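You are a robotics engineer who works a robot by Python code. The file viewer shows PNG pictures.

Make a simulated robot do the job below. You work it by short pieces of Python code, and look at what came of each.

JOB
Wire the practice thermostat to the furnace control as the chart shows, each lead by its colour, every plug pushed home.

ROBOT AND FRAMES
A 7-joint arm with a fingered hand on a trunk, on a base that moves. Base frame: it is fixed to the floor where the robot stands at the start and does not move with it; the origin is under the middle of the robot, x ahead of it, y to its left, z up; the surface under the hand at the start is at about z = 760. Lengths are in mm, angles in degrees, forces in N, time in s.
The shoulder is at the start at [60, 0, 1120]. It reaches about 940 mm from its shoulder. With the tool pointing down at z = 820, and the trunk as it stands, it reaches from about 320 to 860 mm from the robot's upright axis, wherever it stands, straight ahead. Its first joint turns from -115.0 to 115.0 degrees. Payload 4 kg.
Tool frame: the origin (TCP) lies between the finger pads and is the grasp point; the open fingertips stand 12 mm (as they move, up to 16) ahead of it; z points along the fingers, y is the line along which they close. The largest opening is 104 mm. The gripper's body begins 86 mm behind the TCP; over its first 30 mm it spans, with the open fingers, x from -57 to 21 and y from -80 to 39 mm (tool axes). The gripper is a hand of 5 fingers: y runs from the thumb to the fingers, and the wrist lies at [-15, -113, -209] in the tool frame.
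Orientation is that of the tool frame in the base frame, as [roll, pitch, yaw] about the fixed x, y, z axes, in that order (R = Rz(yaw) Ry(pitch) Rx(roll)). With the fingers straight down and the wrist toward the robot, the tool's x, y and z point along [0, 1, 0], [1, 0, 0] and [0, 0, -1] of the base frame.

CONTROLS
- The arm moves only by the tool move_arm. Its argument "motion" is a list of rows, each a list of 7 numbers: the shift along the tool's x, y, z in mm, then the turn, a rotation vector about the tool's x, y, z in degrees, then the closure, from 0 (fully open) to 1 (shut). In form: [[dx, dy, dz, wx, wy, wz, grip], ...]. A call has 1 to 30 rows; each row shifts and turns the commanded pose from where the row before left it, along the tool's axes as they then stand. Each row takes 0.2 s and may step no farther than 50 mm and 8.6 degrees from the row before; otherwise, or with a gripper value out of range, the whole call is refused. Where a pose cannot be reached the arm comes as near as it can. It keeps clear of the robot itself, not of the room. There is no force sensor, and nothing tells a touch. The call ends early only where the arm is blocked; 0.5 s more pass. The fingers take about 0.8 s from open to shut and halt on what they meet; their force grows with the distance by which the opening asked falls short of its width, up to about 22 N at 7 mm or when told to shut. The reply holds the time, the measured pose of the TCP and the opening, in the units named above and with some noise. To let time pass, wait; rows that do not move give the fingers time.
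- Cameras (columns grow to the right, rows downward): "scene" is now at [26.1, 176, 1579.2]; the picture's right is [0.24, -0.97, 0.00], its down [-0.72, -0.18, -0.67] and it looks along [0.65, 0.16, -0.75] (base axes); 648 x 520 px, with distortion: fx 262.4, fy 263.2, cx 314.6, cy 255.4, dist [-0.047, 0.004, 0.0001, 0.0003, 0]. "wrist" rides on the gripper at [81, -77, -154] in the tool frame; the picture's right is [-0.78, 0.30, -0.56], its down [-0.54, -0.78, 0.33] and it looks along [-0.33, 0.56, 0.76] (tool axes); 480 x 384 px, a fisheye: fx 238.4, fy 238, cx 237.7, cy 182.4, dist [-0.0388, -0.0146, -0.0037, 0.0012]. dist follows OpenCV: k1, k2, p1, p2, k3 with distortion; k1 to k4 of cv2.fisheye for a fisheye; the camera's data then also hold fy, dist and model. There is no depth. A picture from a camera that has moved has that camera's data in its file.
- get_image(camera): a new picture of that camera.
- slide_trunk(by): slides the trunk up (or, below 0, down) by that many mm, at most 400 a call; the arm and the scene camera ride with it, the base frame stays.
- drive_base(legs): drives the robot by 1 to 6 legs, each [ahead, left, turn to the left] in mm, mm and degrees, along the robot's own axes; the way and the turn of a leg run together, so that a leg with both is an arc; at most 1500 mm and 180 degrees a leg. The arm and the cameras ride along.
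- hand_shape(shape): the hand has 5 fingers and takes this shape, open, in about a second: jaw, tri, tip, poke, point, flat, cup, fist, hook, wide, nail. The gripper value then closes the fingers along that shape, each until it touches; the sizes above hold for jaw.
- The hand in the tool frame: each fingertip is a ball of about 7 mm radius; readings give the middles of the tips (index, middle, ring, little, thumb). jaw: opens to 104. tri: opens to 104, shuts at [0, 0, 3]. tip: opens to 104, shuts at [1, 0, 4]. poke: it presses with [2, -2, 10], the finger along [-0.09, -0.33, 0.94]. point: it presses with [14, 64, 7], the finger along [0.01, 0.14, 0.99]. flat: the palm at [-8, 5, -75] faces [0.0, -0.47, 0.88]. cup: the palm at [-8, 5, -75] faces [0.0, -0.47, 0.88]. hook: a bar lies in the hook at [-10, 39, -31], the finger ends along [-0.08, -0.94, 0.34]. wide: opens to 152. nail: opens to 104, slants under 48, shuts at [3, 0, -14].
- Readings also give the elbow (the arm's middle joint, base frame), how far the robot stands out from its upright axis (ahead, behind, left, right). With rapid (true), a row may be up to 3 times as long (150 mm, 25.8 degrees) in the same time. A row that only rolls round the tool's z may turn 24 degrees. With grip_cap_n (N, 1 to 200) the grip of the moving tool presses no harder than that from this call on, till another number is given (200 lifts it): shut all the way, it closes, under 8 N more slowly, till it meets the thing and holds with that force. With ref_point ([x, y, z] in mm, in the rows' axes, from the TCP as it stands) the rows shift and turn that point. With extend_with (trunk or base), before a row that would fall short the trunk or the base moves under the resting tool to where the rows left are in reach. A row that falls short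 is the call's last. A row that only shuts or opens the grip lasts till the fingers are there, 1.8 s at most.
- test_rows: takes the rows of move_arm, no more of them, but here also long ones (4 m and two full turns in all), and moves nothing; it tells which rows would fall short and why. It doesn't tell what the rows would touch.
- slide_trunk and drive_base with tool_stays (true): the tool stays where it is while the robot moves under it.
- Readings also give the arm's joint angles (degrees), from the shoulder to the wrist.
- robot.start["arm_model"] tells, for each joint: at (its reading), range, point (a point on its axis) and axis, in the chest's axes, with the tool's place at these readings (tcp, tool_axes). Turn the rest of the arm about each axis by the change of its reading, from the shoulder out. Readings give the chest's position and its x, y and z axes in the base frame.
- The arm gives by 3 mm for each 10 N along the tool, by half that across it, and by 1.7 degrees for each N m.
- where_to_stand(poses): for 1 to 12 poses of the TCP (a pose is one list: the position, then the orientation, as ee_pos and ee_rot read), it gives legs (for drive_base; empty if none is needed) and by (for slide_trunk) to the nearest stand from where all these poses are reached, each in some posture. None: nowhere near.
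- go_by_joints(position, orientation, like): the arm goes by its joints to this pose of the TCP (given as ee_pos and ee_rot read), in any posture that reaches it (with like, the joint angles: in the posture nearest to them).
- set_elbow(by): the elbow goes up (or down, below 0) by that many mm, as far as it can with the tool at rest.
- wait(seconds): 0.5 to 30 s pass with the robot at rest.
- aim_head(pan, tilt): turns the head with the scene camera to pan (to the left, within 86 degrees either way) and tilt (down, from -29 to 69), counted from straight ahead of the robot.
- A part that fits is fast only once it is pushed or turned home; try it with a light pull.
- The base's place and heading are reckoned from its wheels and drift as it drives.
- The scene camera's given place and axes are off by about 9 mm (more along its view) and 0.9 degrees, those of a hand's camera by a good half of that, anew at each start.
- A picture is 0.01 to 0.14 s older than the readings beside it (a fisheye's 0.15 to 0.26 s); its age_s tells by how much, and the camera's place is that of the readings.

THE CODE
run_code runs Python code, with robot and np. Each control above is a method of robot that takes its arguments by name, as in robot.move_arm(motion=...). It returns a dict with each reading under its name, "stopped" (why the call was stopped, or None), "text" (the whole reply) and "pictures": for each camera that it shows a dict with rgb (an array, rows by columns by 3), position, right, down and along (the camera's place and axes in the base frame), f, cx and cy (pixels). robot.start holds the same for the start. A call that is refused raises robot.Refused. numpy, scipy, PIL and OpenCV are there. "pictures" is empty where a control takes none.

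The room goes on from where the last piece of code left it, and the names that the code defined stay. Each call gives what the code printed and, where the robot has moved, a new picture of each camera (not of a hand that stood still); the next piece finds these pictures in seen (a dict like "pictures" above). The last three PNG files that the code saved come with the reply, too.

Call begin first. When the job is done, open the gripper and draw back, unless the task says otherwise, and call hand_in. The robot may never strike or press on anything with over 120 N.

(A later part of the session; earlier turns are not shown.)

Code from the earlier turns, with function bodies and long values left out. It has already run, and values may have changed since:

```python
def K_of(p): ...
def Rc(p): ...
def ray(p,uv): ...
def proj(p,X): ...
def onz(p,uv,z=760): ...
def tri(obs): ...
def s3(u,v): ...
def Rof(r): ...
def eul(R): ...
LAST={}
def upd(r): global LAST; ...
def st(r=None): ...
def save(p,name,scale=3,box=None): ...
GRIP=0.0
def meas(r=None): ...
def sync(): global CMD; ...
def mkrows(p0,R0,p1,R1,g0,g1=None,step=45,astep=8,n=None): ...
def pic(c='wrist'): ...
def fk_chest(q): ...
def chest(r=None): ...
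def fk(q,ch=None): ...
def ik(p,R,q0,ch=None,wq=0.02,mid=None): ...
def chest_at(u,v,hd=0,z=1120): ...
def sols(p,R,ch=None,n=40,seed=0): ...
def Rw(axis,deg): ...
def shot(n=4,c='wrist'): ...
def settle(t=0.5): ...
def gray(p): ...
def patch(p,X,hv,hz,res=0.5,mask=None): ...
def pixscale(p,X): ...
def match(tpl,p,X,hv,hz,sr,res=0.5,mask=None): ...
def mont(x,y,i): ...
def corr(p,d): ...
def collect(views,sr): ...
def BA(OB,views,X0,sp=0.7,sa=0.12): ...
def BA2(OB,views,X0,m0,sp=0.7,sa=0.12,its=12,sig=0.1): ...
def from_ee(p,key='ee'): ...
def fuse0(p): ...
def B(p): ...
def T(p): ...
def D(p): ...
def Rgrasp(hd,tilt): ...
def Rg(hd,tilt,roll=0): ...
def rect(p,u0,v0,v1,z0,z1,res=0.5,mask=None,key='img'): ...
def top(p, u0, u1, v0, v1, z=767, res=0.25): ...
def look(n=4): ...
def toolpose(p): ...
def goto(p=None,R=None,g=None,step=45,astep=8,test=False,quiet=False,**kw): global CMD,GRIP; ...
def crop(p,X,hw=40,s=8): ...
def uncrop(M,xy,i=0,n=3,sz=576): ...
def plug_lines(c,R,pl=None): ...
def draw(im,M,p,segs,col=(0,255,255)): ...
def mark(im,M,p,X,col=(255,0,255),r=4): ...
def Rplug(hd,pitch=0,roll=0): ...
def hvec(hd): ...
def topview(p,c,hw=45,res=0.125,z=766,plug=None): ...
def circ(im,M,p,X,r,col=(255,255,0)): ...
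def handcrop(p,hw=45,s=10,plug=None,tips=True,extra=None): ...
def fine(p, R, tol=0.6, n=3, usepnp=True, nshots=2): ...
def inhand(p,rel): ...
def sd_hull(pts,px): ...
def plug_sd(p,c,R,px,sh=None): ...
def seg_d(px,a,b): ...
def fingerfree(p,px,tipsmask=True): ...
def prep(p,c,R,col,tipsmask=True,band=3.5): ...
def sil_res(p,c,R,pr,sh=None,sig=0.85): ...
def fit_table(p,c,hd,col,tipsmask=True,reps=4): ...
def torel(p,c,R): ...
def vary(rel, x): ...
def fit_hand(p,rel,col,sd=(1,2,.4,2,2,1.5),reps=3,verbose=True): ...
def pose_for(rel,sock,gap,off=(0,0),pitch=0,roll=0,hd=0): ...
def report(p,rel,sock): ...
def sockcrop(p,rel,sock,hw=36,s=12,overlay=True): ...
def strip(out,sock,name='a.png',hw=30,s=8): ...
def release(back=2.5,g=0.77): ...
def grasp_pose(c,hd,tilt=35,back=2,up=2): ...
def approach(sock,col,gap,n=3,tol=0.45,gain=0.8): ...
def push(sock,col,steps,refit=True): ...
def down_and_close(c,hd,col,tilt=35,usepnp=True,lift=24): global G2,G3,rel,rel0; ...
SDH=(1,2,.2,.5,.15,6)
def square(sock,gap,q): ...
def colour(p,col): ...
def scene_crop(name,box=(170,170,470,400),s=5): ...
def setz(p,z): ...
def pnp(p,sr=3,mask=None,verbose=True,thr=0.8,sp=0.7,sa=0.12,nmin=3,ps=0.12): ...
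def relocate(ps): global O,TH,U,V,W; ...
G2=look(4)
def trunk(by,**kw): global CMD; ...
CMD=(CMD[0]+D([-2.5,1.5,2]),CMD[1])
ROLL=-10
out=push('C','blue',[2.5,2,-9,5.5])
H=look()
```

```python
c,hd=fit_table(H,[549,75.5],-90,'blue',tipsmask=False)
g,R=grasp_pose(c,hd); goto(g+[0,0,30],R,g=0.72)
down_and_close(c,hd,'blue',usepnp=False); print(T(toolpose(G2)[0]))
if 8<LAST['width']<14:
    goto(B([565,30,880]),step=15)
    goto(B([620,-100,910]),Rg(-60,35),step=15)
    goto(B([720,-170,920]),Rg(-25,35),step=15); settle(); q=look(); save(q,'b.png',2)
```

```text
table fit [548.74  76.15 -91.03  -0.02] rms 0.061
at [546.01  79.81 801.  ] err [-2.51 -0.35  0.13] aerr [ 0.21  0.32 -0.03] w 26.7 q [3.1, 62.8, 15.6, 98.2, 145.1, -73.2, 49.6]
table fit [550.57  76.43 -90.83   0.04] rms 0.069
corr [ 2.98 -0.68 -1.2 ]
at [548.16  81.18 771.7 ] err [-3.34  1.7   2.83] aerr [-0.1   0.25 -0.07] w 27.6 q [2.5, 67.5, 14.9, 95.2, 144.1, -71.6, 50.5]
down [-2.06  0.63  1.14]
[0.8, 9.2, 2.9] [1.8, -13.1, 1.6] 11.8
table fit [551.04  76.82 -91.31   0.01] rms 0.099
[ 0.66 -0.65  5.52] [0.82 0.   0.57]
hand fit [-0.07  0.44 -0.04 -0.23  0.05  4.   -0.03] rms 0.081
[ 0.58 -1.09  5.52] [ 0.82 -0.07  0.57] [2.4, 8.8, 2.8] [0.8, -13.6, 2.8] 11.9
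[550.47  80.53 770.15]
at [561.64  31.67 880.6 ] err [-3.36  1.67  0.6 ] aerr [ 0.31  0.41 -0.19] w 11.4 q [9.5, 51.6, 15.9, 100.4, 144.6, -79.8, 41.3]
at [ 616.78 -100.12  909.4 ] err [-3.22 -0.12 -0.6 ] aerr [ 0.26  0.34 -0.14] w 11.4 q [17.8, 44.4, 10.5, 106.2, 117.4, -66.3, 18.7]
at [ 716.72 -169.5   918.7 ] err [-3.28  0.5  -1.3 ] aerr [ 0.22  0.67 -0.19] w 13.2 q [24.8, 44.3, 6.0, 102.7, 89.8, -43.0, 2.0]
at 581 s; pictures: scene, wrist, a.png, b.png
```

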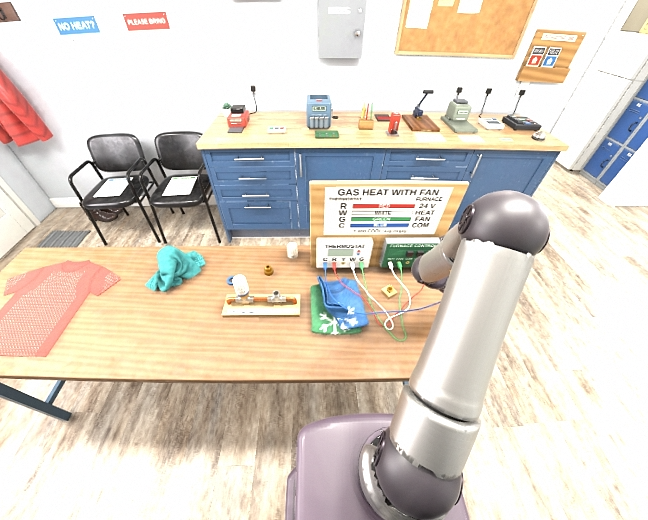

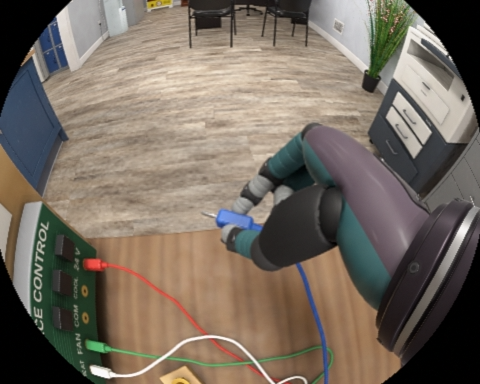

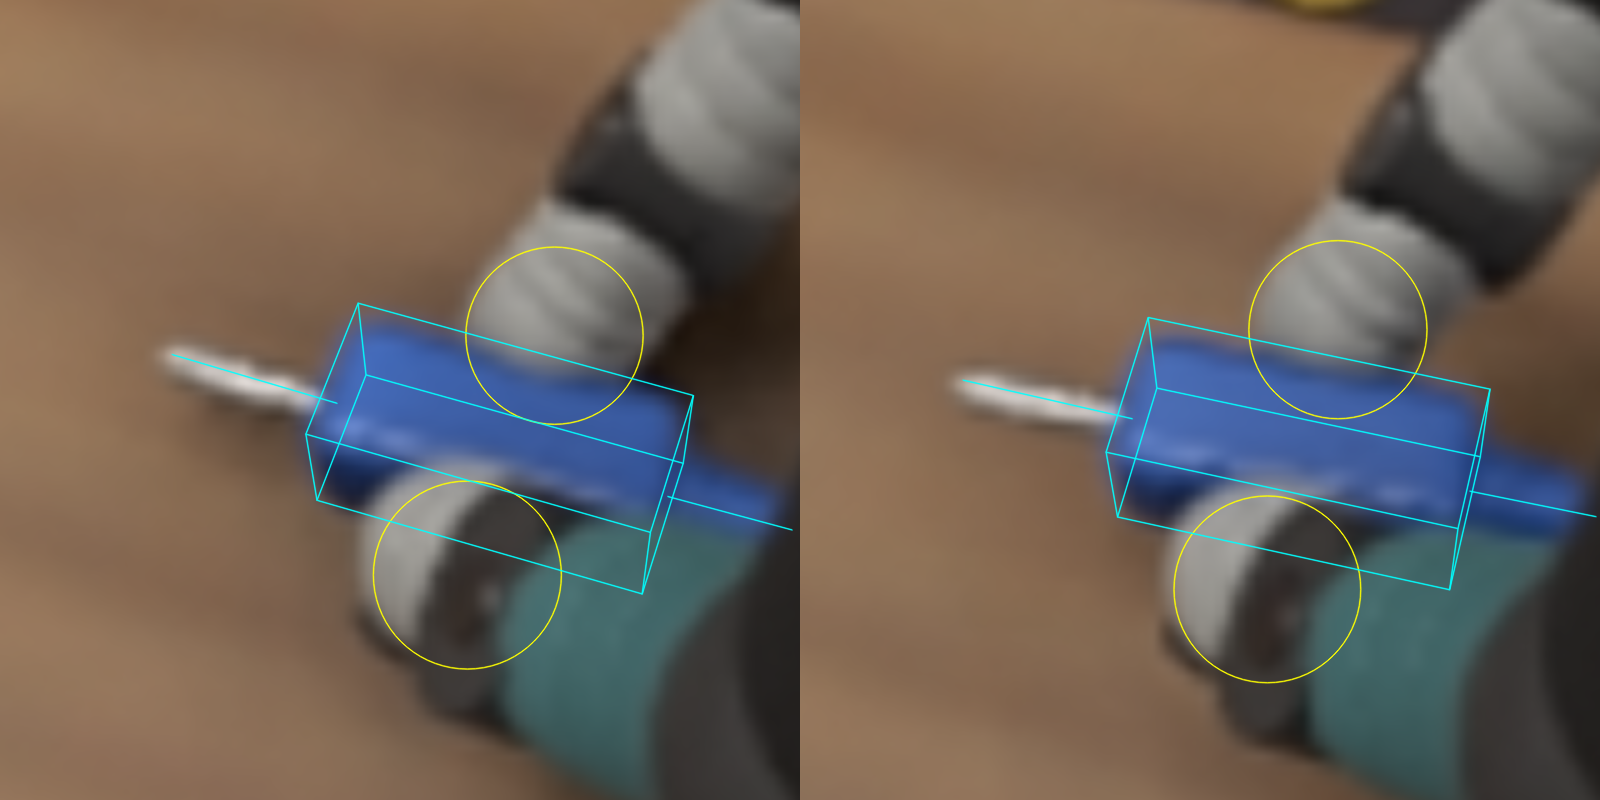

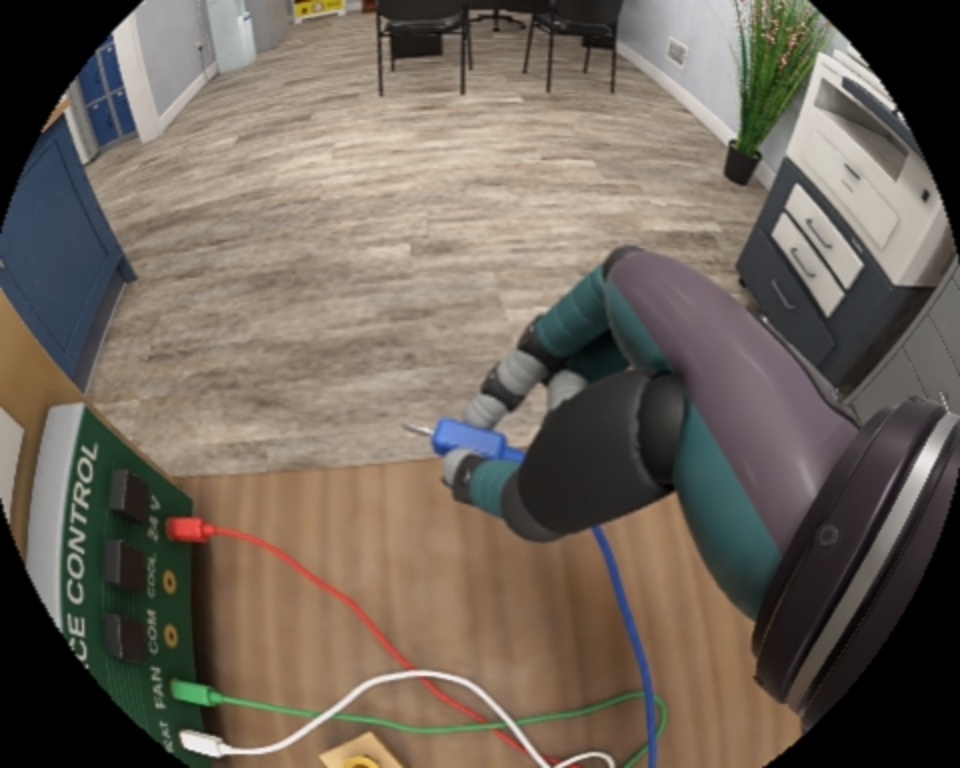

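```python
print(CMD, GRIP, ROLL)
s=robot.get_image(camera='scene')
print(s.keys())
```

```text
(array([737.9 ,  34.31, 920.  ]), array([[ 0.81, -0.16,  0.57],
       [-0.13, -0.99, -0.09],
       [ 0.57,  0.  , -0.82]])) 1.0 -10
dict_keys(['stopped', 'text', 'taken', 'pictures'])
at 581 s; pictures: none, as the robot has not moved
```

```python
scene_crop('a.png',(170,170,470,400),5)
p0=robot.start['pictures']['scene']
save(p0,'b.png',2)
S=pic('scene'); save(S,'c.png',2)
print(S['position'],p0['position'])
```

```text
[ 122.2  342.7 1589.5] [  26.1  176.  1579.2]
at 581 s; pictures: a.png, b.png, c.png
```

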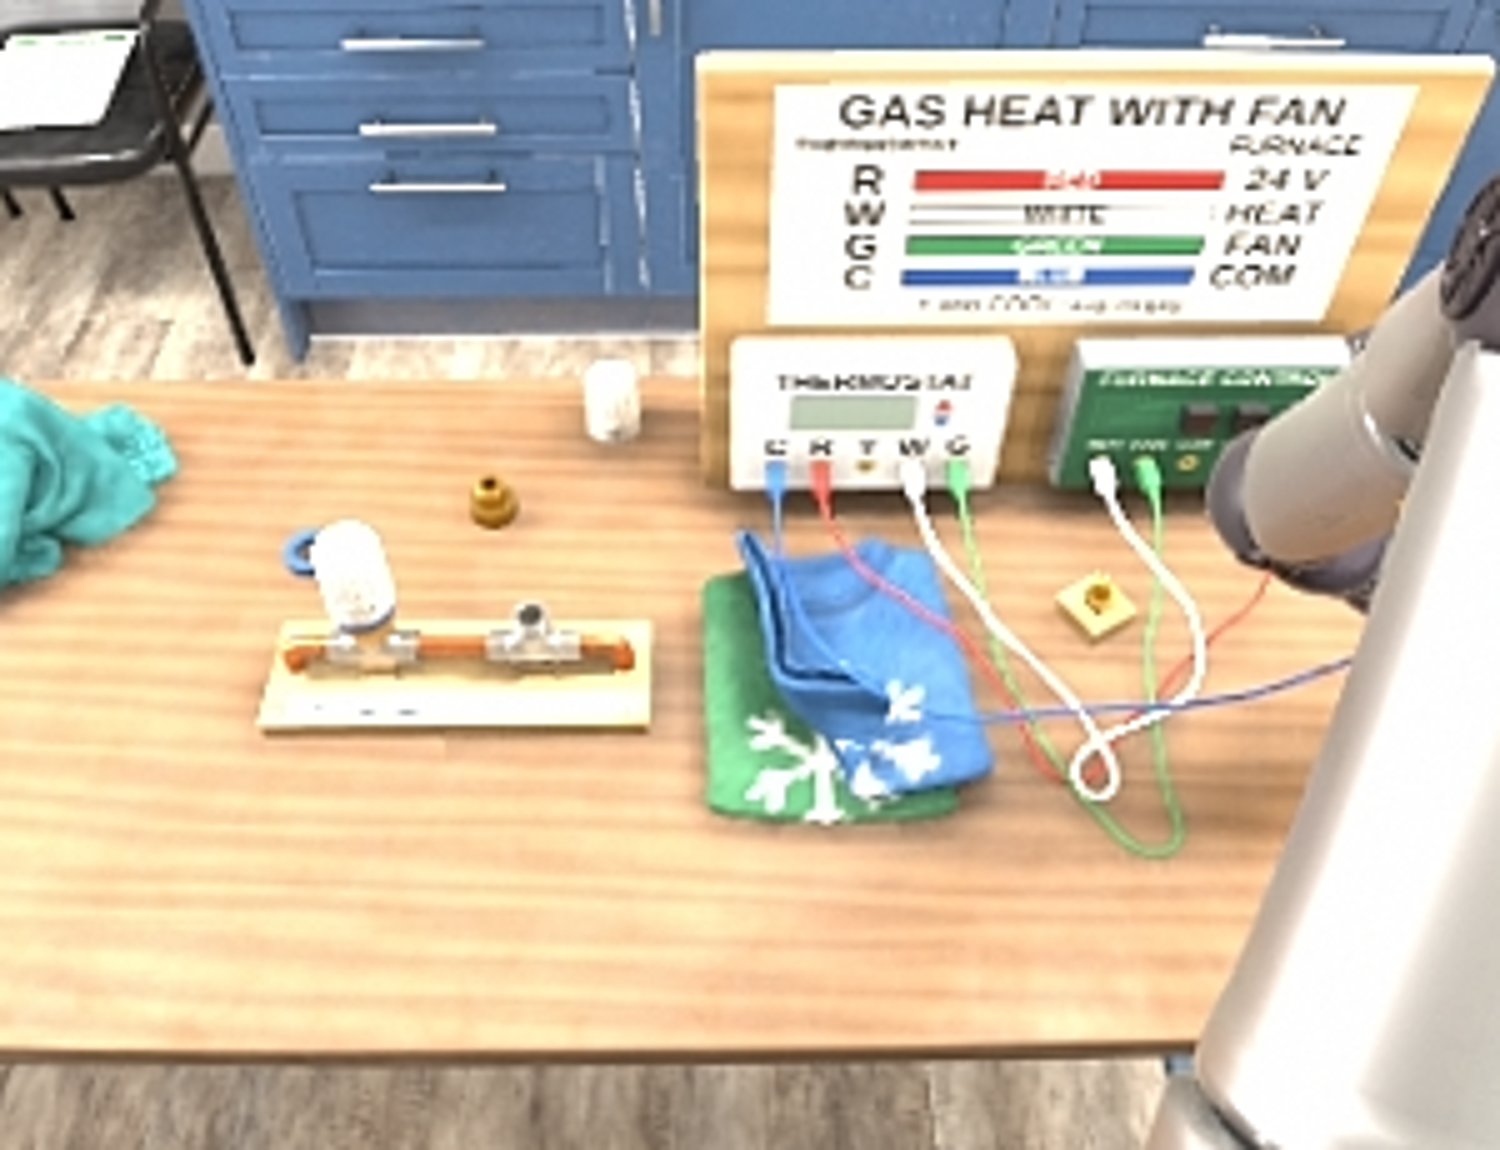

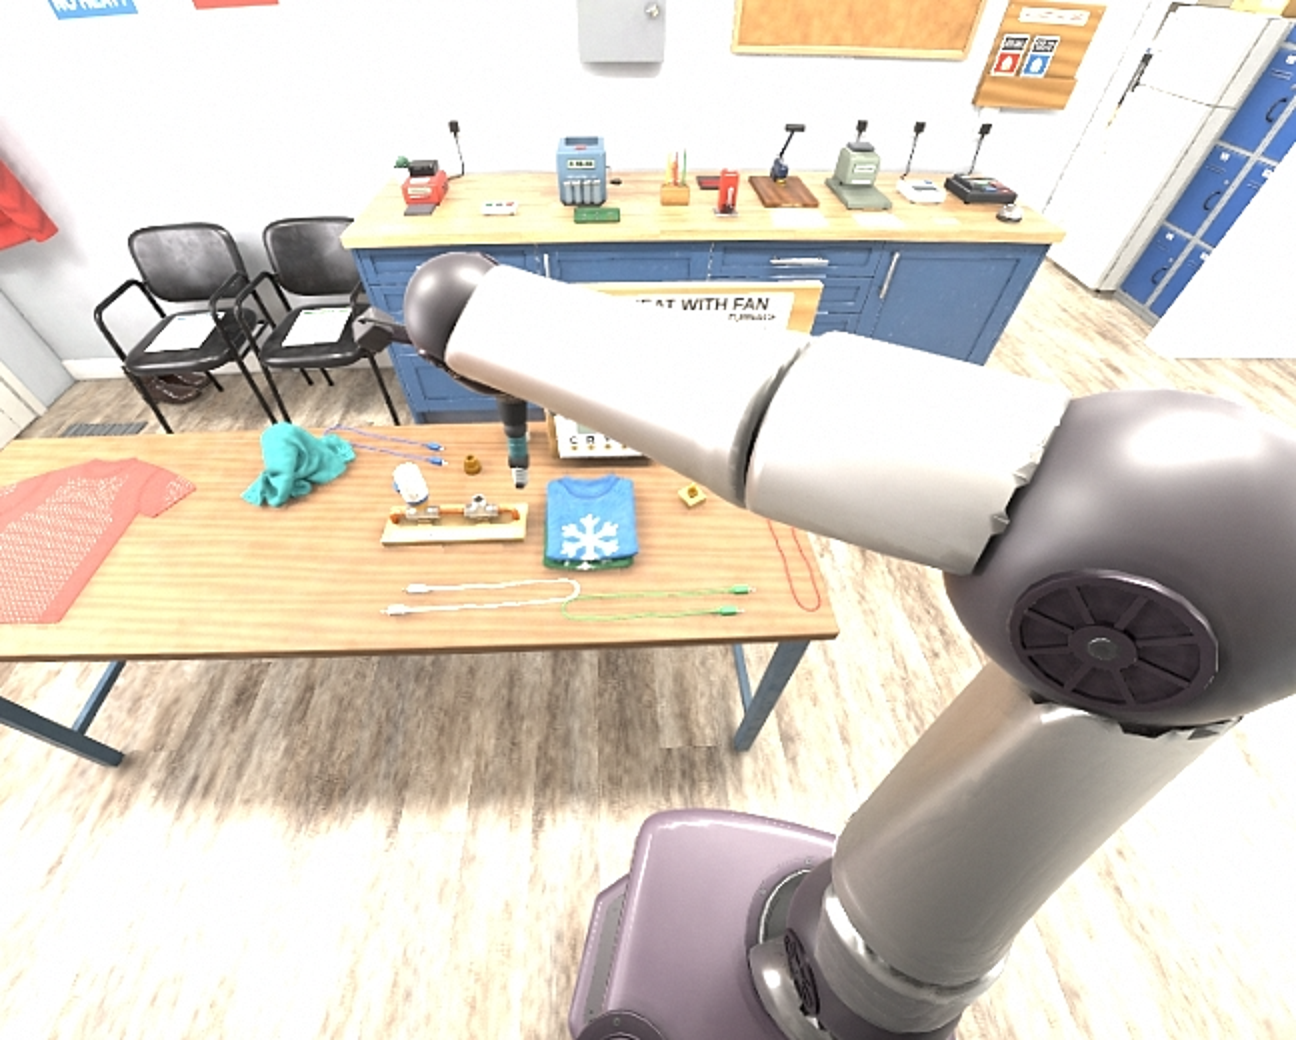

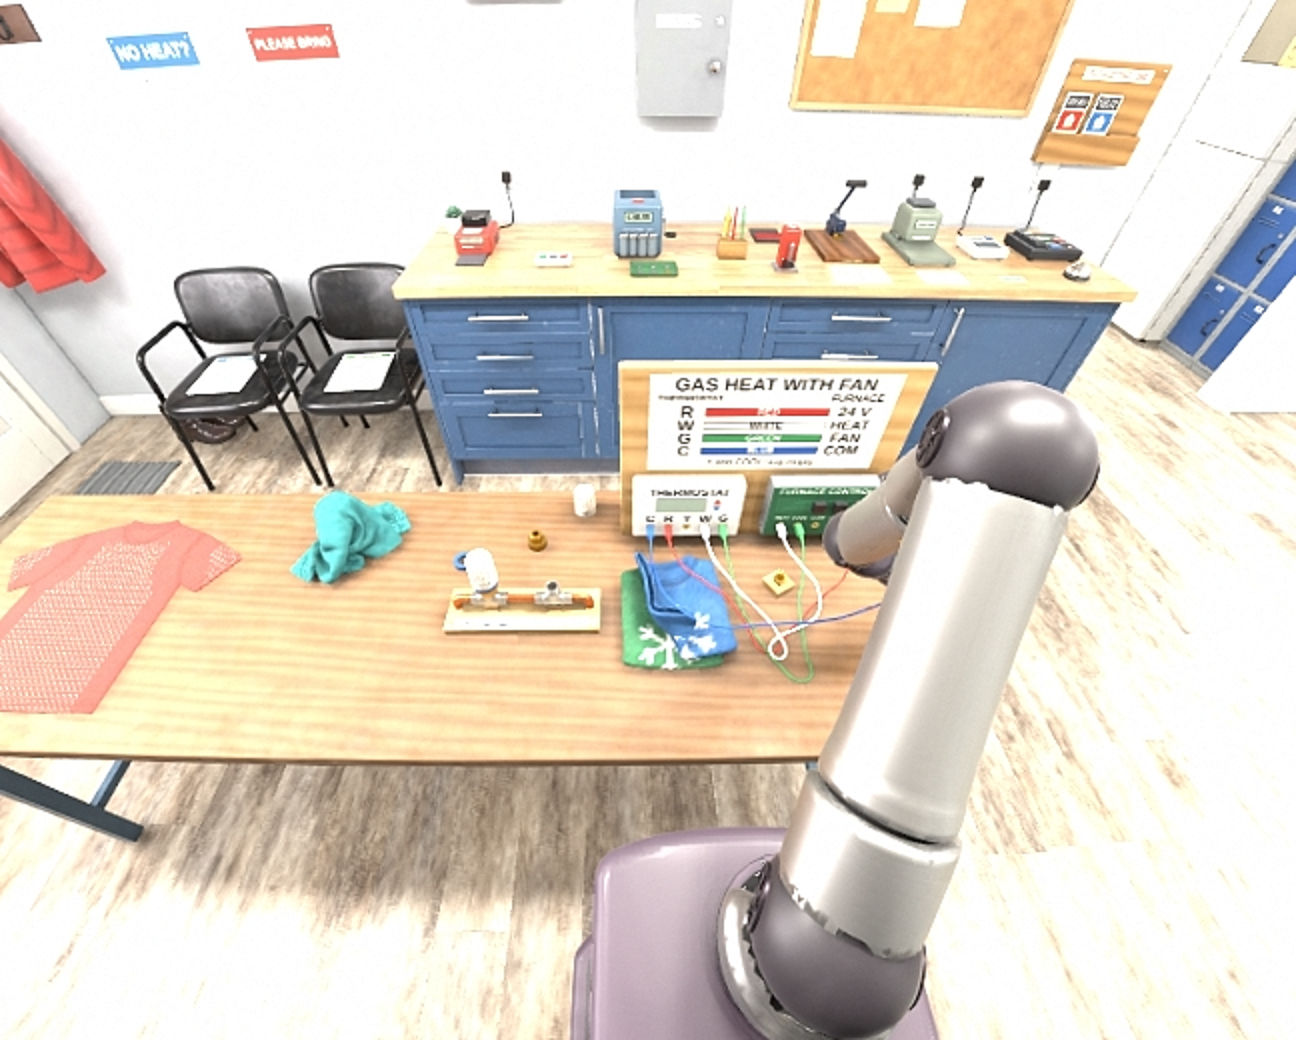

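```python
ps=[pic('scene')['rgb'].astype(np.float32) for i in range(8)]
save(np.clip(np.mean(ps,0),0,255).astype(np.uint8),'a.png',10,(295,255,405,350))
Wv=look(5); save(Wv,'b.png',3)
```

```text
at 581 s; pictures: a.png, b.png
```

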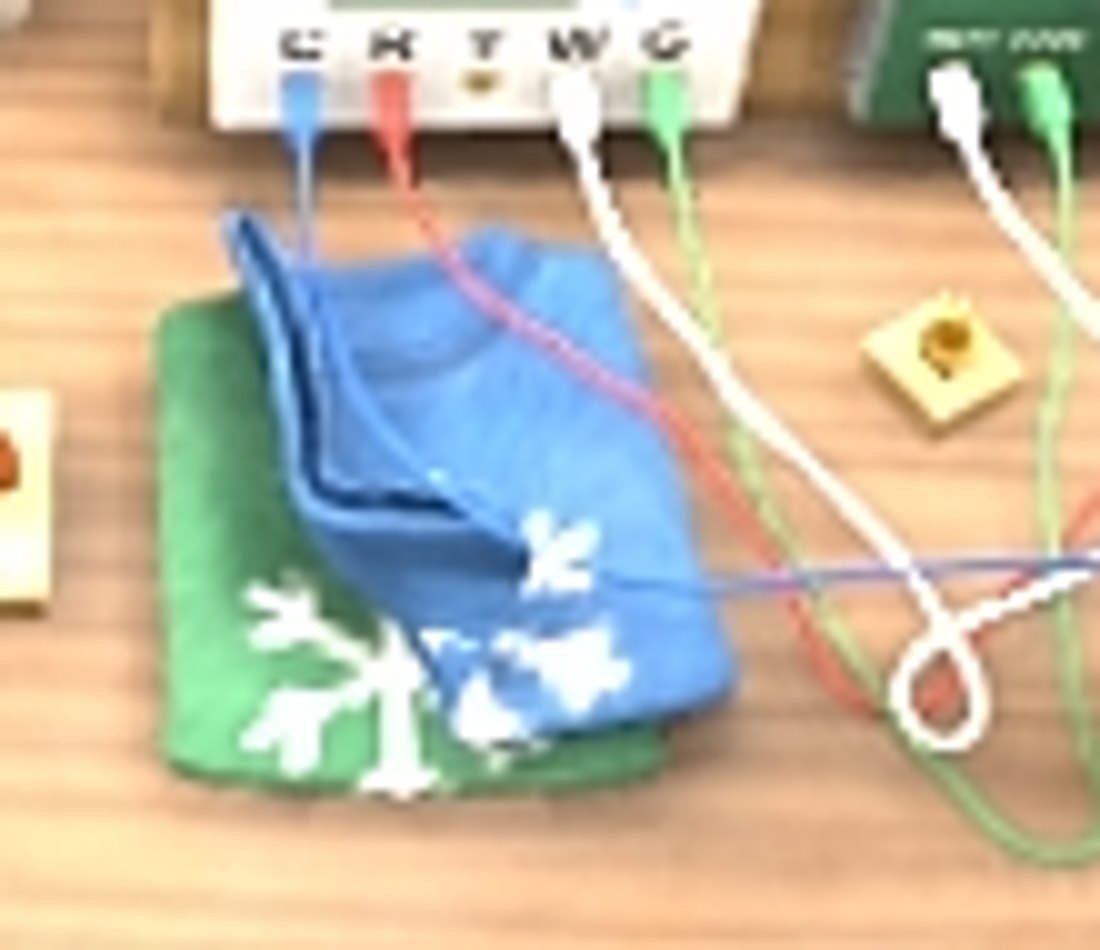

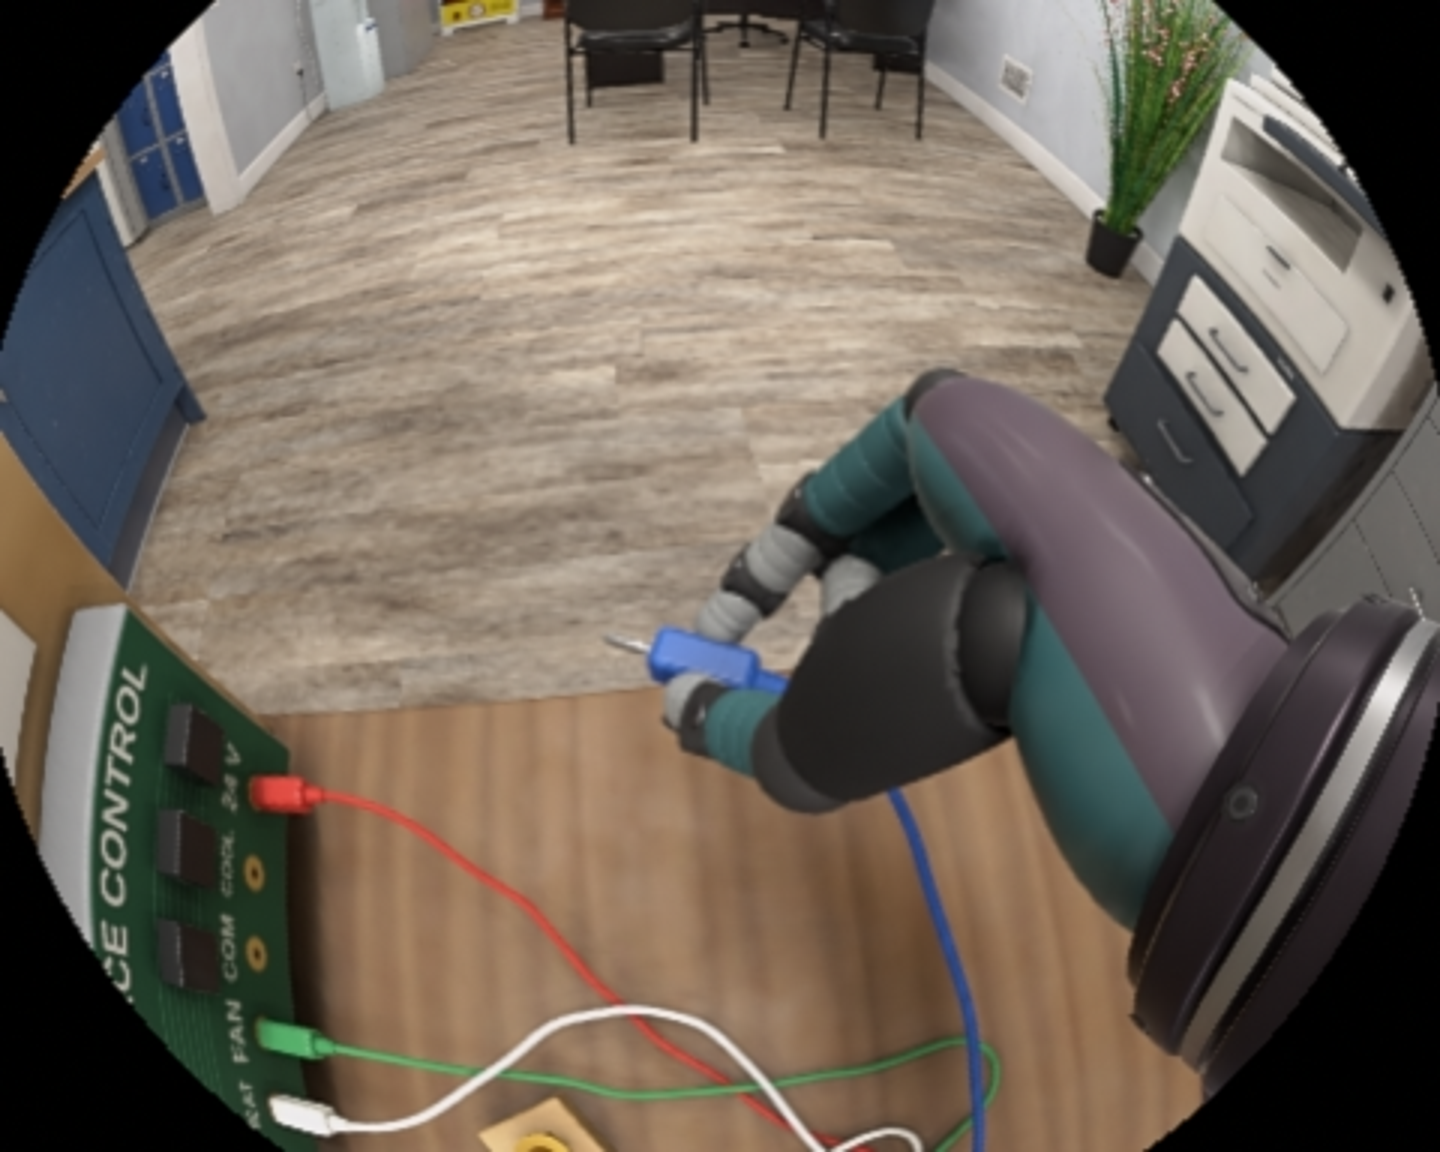

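```python
goto(B([720,-80,985]),Rg(-25,35),step=15); settle()
scene_crop('a.png',(295,255,445,360),8)
Wv=look(4); save(Wv,'b.png',2)
```

```text
at [717.06 -79.01 984.6 ] err [-2.94  0.99 -0.4 ] aerr [ 0.22  0.67 -0.29] w 13.3 q [18.3, 33.5, 12.4, 107.4, 102.2, -53.2, -3.6]
at 583 s; pictures: scene, wrist, a.png, b.png
```

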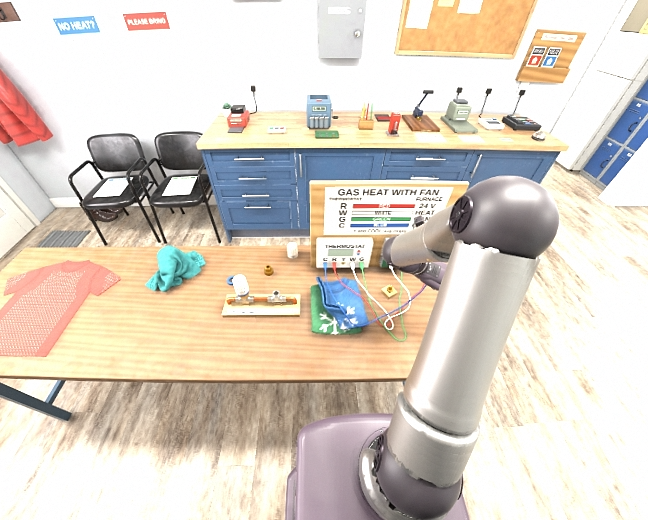

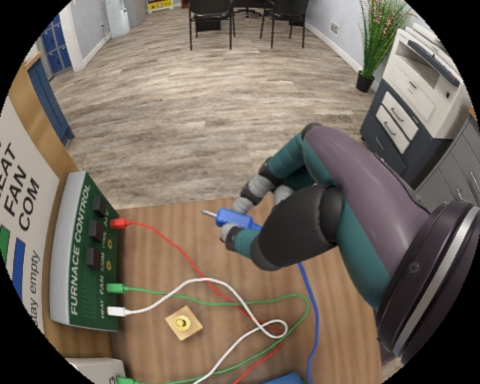

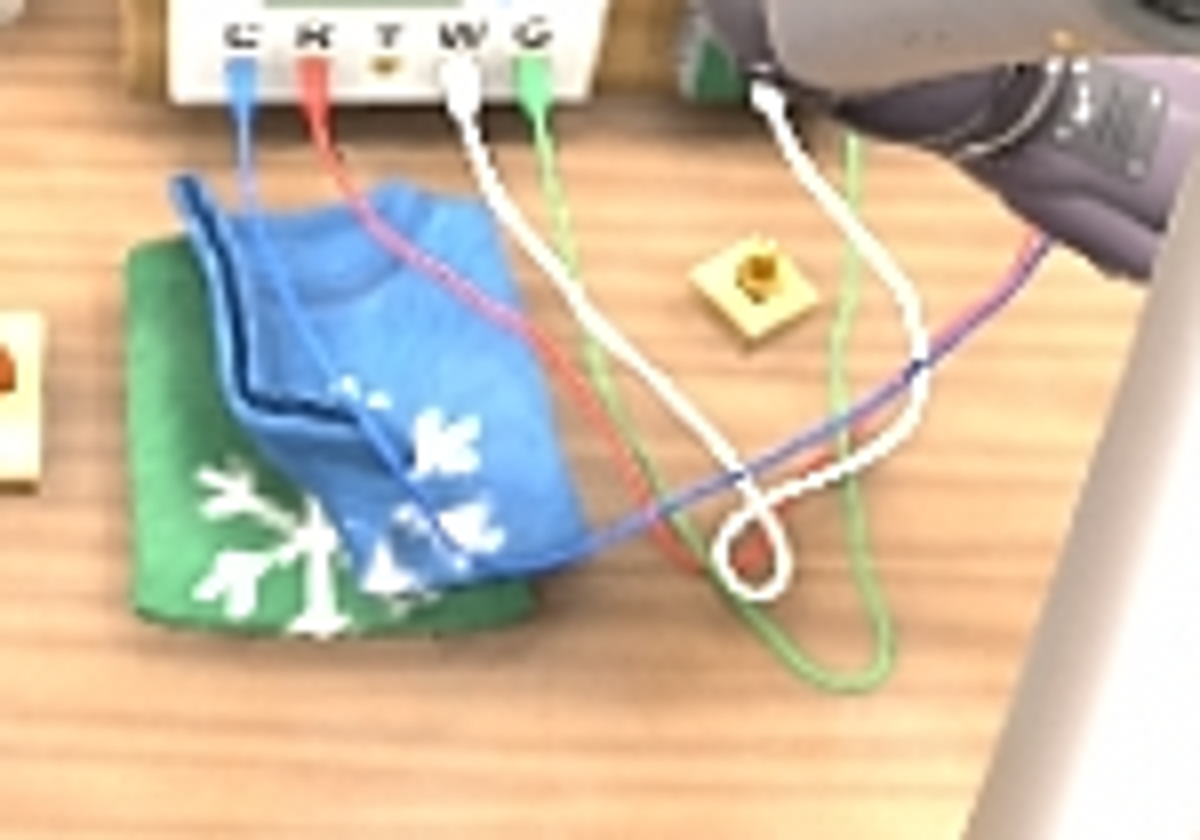

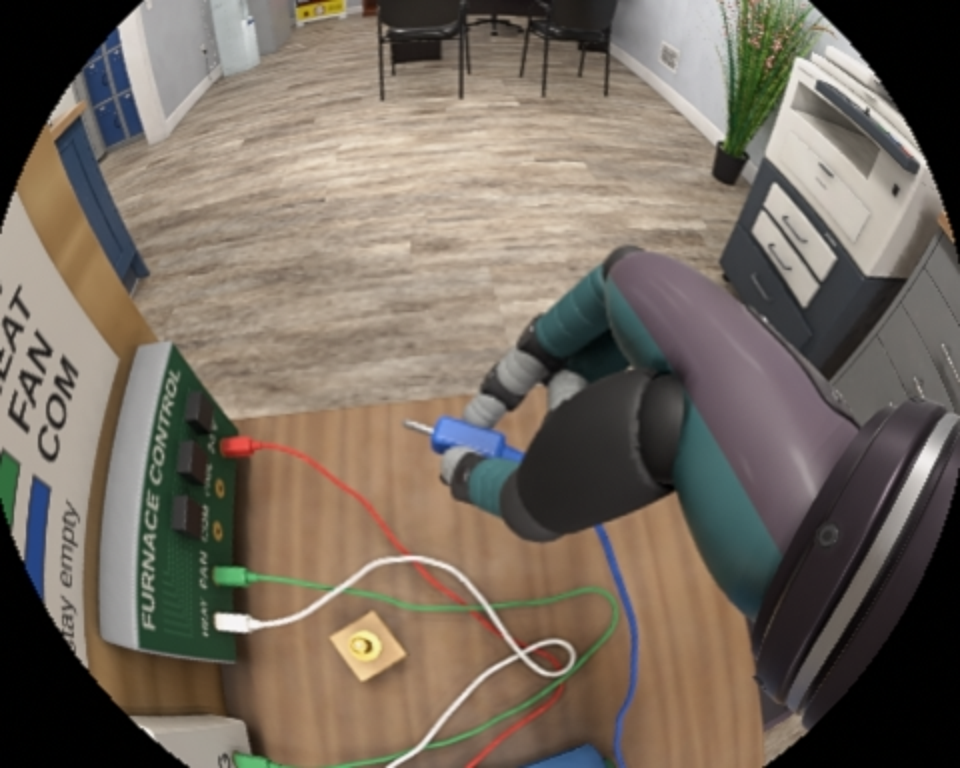

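```python
G2b=setz(G2,771.0); c,hd=fit_table(G2b,[551.04,76.82],-91.3,'blue'); rel0=torel(G2b,B(c),Rplug(hd)); print(rel0[0],rel0[1][:,0])
ROLL=10
rel=fit_hand(Wv,rel0,'blue',sd=SDH,reps=4); print(rel[0],rel[1][:,0])
p,R=pose_for(rel,'COM',55,roll=ROLL); print(T(p))
goto(p+[0,0,50],R,step=15); 
p,R=pose_for(rel,'COM',16,roll=ROLL)
goto(p+[0,0,6],R,step=10); settle()
I1=pnp(look(6)); rel=fit_hand(I1,rel0,'blue',sd=SDH,reps=4); report(I1,rel,'COM')
save(I1,'b.png',2)
save(np.hstack([handcrop(I1,40,10,plug=inhand(I1,rel))[0]]),'c.png',1)
scene_crop('a.png',(295,255,445,360),6)
```

```text
table fit [550.69  76.7  -91.55   0.07] rms 0.1
[ 0.28 -0.3   6.29] [0.82 0.01 0.57]
hand fit [ 0.47  0.42  0.    0.03  0.01 -3.28  0.04] rms 0.073
[ 0.66 -0.72  6.56] [0.82 0.07 0.57]
[824.83 -98.51 829.87]
at [822.04 -99.12 878.1 ] err [-2.79 -0.61 -1.77] aerr [-0.05  0.51 -0.28] w 11.8 q [27.3, 51.6, 9.9, 93.6, 74.0, -20.9, -3.3]
at [859.33 -99.13 832.  ] err [-4.5  -0.62 -3.87] aerr [-0.05  0.51 -0.28] w 11.8 q [25.0, 60.9, 9.5, 83.6, 75.9, -21.5, -5.2]
pnp n 11 med px 0.03 tcp shift [ 0.54 -0.98  1.01] rot [ 0.01  0.02 -0.01]
hand fit [ 0.53  0.71  0.01  0.02  0.01 -3.02  0.07] rms 0.061
tip-socket (u,v,z) [-20.69  -0.99   3.82] yaw -0.0 pitch -0.5 w 11.8 tips [1.0, 9.2, 2.6] [2.1, -14.1, 3.5]
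at 588 s; pictures: scene, wrist, b.png, c.png, a.png
```

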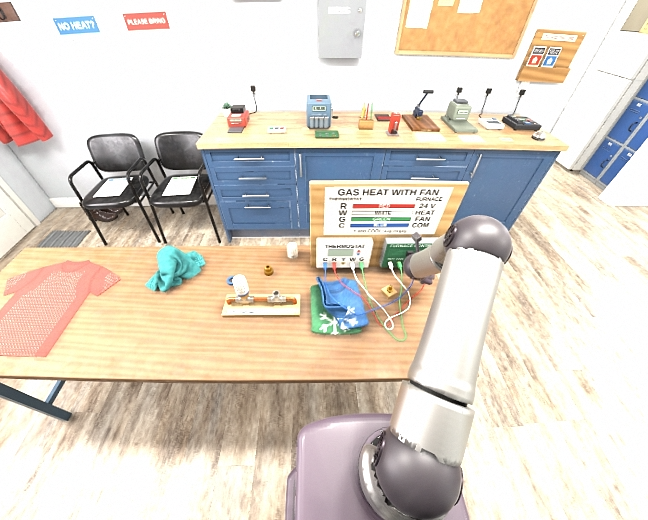

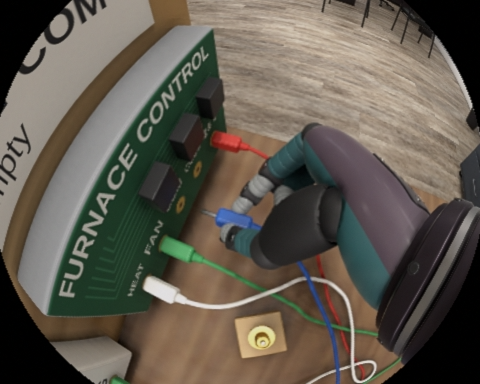

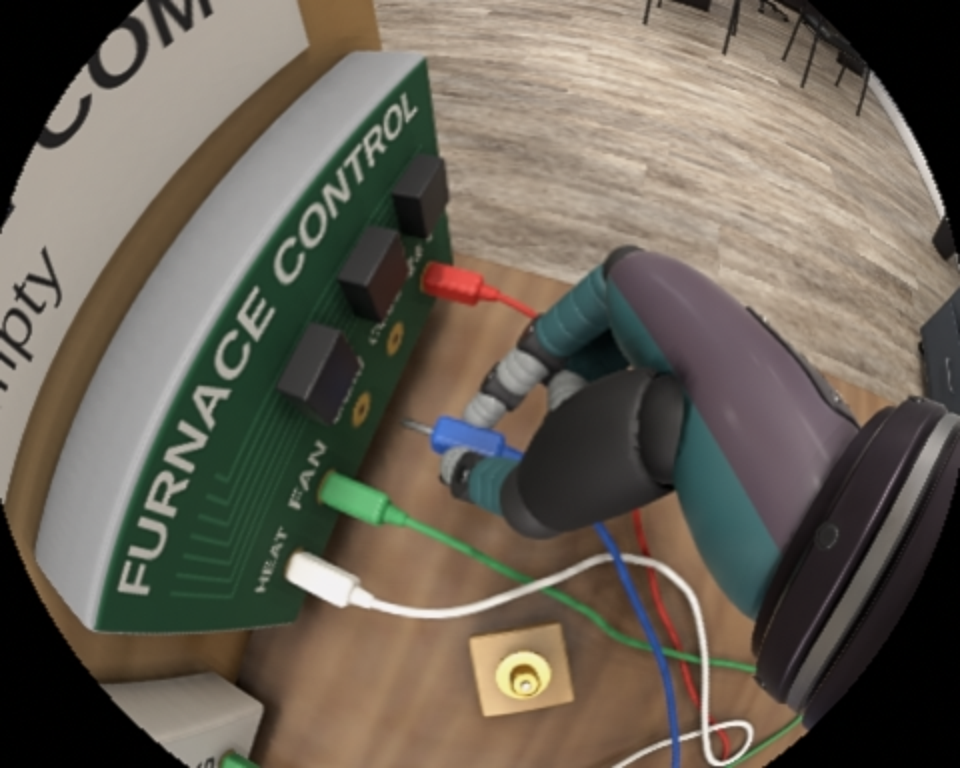

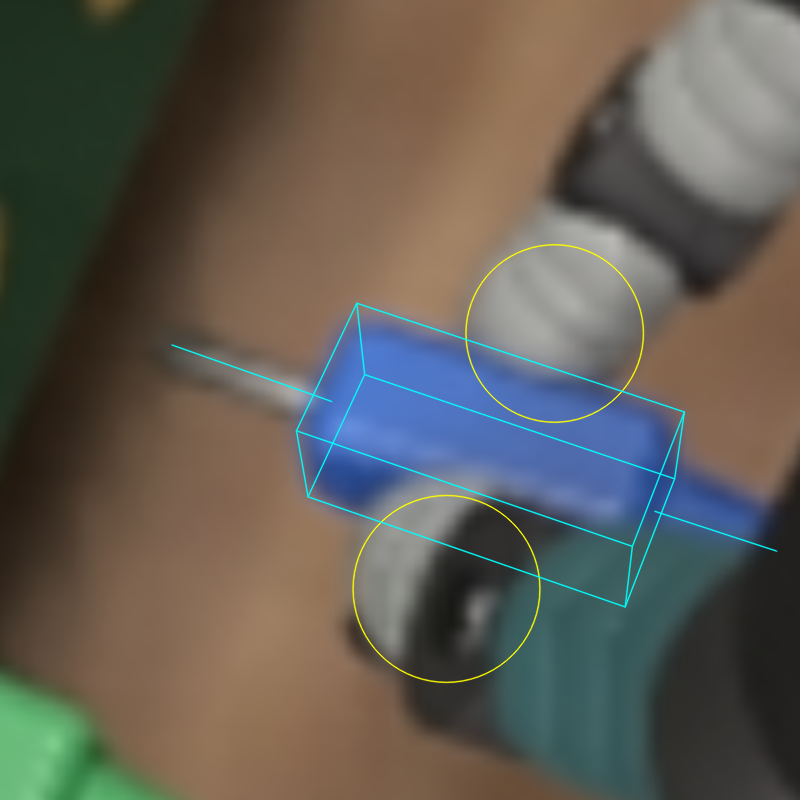

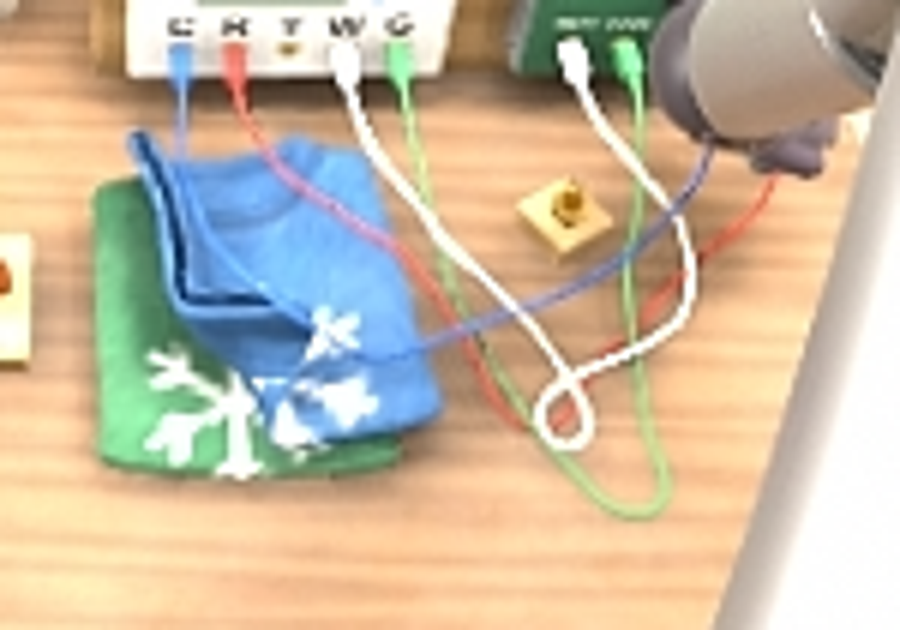

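```python
square('COM',10,I1)
q,r2=approach('COM','blue',3); rel=r2
out=push('COM','blue',[3,3,3])
strip(out,'COM')
```

```text
at [871.25 -96.67 829.4 ] err [-3.24  0.86 -2.38] aerr [ 0.45  0.63 -0.39] w 11.9 q [24.5, 62.4, 9.8, 80.8, 80.6, -21.7, -9.3]
n 10 tip-socket (u,v,z) [-9.48  1.09  0.14] yaw 0.2 pitch -0.5 w 11.9 tips [1.0, 9.2, 2.6] [2.1, -14.1, 3.5]
at [ 877.55 -100.11  829.8 ] err [-3.42 -1.23 -1.87] aerr [ 0.45  0.63 -0.39] w 11.9 q [24.5, 63.1, 10.1, 79.0, 83.2, -21.9, -12.3]
n 10 tip-socket (u,v,z) [-2.39 -1.12  0.37] yaw -0.1 pitch -0.5 w 11.9 tips [1.0, 9.2, 2.6] [2.1, -14.1, 3.5]
at [877.08 -98.83 829.  ] err [-3.28 -0.36 -2.37] aerr [ 0.45  0.63 -0.39] w 11.9 q [24.4, 63.1, 10.0, 79.2, 82.6, -21.9, -11.6]
n 10 tip-socket (u,v,z) [-3.4  -0.22 -0.43] yaw 0.0 pitch -0.5 w 11.9 tips [1.0, 9.2, 2.6] [2.1, -14.1, 3.5]
at [878.69 -98.66 829.2 ] err [-4.68 -0.19 -2.17] aerr [ 0.45  0.63 -0.39] w 11.9 q [24.4, 63.3, 10.2, 78.7, 83.5, -22.0, -12.5]
lag [ 4.1 -0.2  1.5] slip [0.1 0.1 0.1] tip-socket (u,v,z) [-0.54  0.56  0.02] yaw -0.1 pitch -0.3 w 11.9 tips [1.0, 9.2, 2.6] [2.1, -14.1, 3.5]
at [882.08 -98.78 829.  ] err [-4.28 -0.32 -2.37] aerr [ 0.37  0.63 -0.44] w 11.9 q [24.4, 63.7, 10.4, 77.9, 84.4, -22.2, -13.6]
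lag [4.2 0.4 2.1] slip [ 0.2 -0.1  0. ] tip-socket (u,v,z) [ 2.45 -0.95 -0.67] yaw -1.5 pitch -0.2 w 11.9 tips [1.0, 9.2, 2.6] [2.1, -14.1, 3.5]
at [ 883.6  -100.77  828.2 ] err [-5.77 -2.3  -3.17] aerr [ 0.44  0.53 -0.58] w 12.0 q [24.4, 64.0, 10.6, 77.2, 85.4, -22.4, -14.9]
lag [3.8 0.8 2.1] slip [-0.4 -0.2  0. ] tip-socket (u,v,z) [ 5.23 -0.92 -0.76] yaw -0.6 pitch -0.4 w 10.4 tips [3.3, 8.0, 3.2] [2.1, -14.1, 3.5]
at 596 s; pictures: scene, wrist, a.png
```

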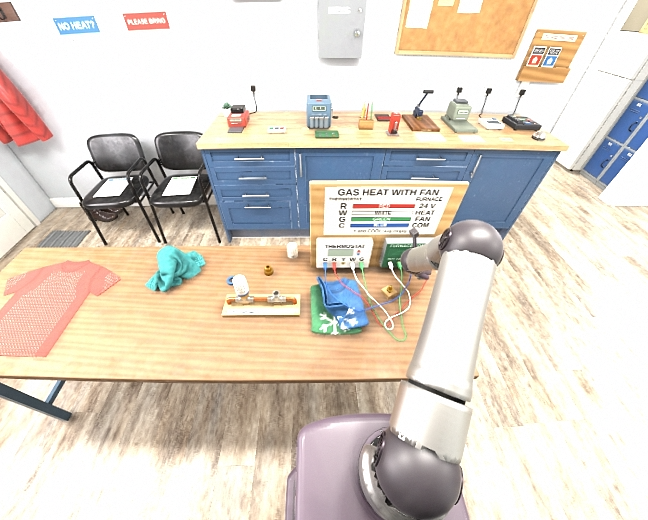

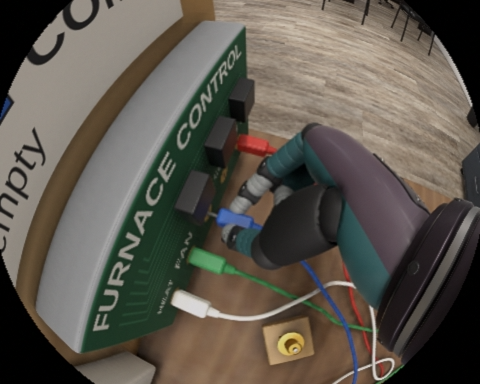

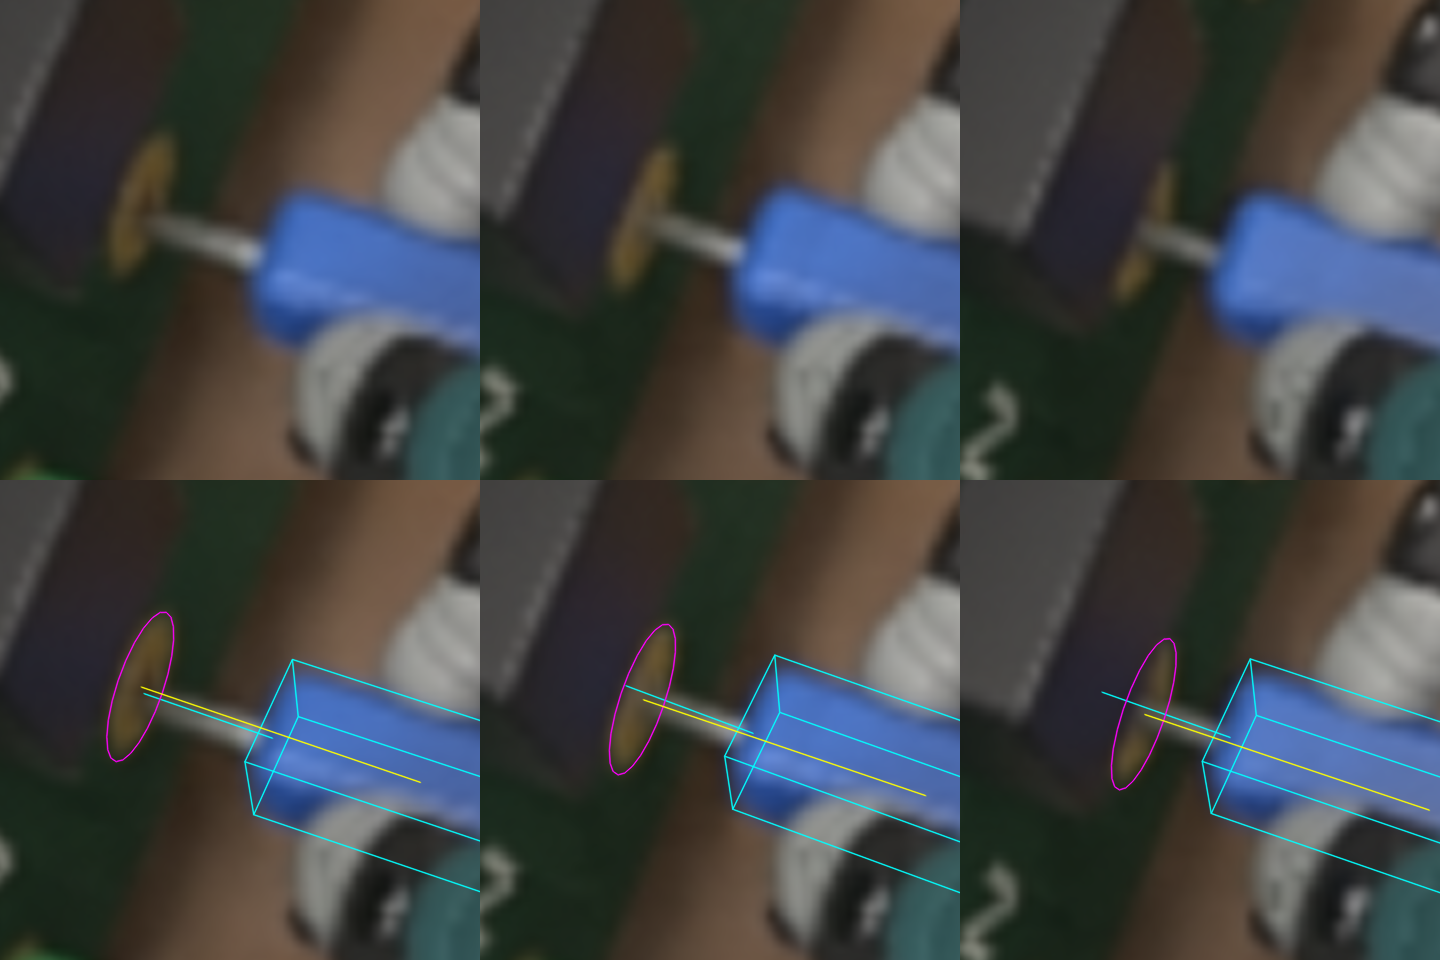

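```python
out=push('COM','blue',[[3,0.6,0.5],3,3])
strip(out,'COM')
```

```text
at [888.16 -98.94 827.9 ] err [-4.2  -1.07 -3.97] aerr [ 0.53  0.52 -0.43] w 12.0 q [24.4, 64.4, 11.0, 76.4, 86.3, -22.6, -16.0]
lag [4.5 0.5 2.3] slip [-0.9  0.2  0.1] tip-socket (u,v,z) [ 7.01 -0.4  -0.12] yaw -2.3 pitch -0.1 w 10.9 tips [1.8, 8.0, 2.0] [2.5, -13.0, 2.4]
at [890.27 -99.95 829.9 ] err [-5.09 -2.08 -1.97] aerr [ 0.53  0.52 -0.43] w 10.8 q [24.5, 64.7, 11.2, 75.8, 87.3, -22.8, -17.3]
lag [5.5 1.2 2.1] slip [-1.6  0.2  0.1] tip-socket (u,v,z) [ 8.34 -0.25  0.69] yaw -0.3 pitch 1.2 w 10.8 tips [1.8, 8.0, 2.0] [1.8, -12.9, 1.9]
at [ 891.74 -100.26  829.5 ] err [-6.62 -2.39 -2.37] aerr [ 0.29  0.74 -0.4 ] w 10.8 q [24.5, 64.9, 11.5, 75.2, 88.0, -23.1, -18.3]
lag [7.  1.6 2.2] slip [-2.  -0.1  0.1] tip-socket (u,v,z) [9.18 0.26 3.25] yaw 2.0 pitch 6.9 w 10.8 tips [1.8, 8.0, 2.0] [1.8, -12.9, 1.9]
at 599 s; pictures: scene, wrist, a.png
```

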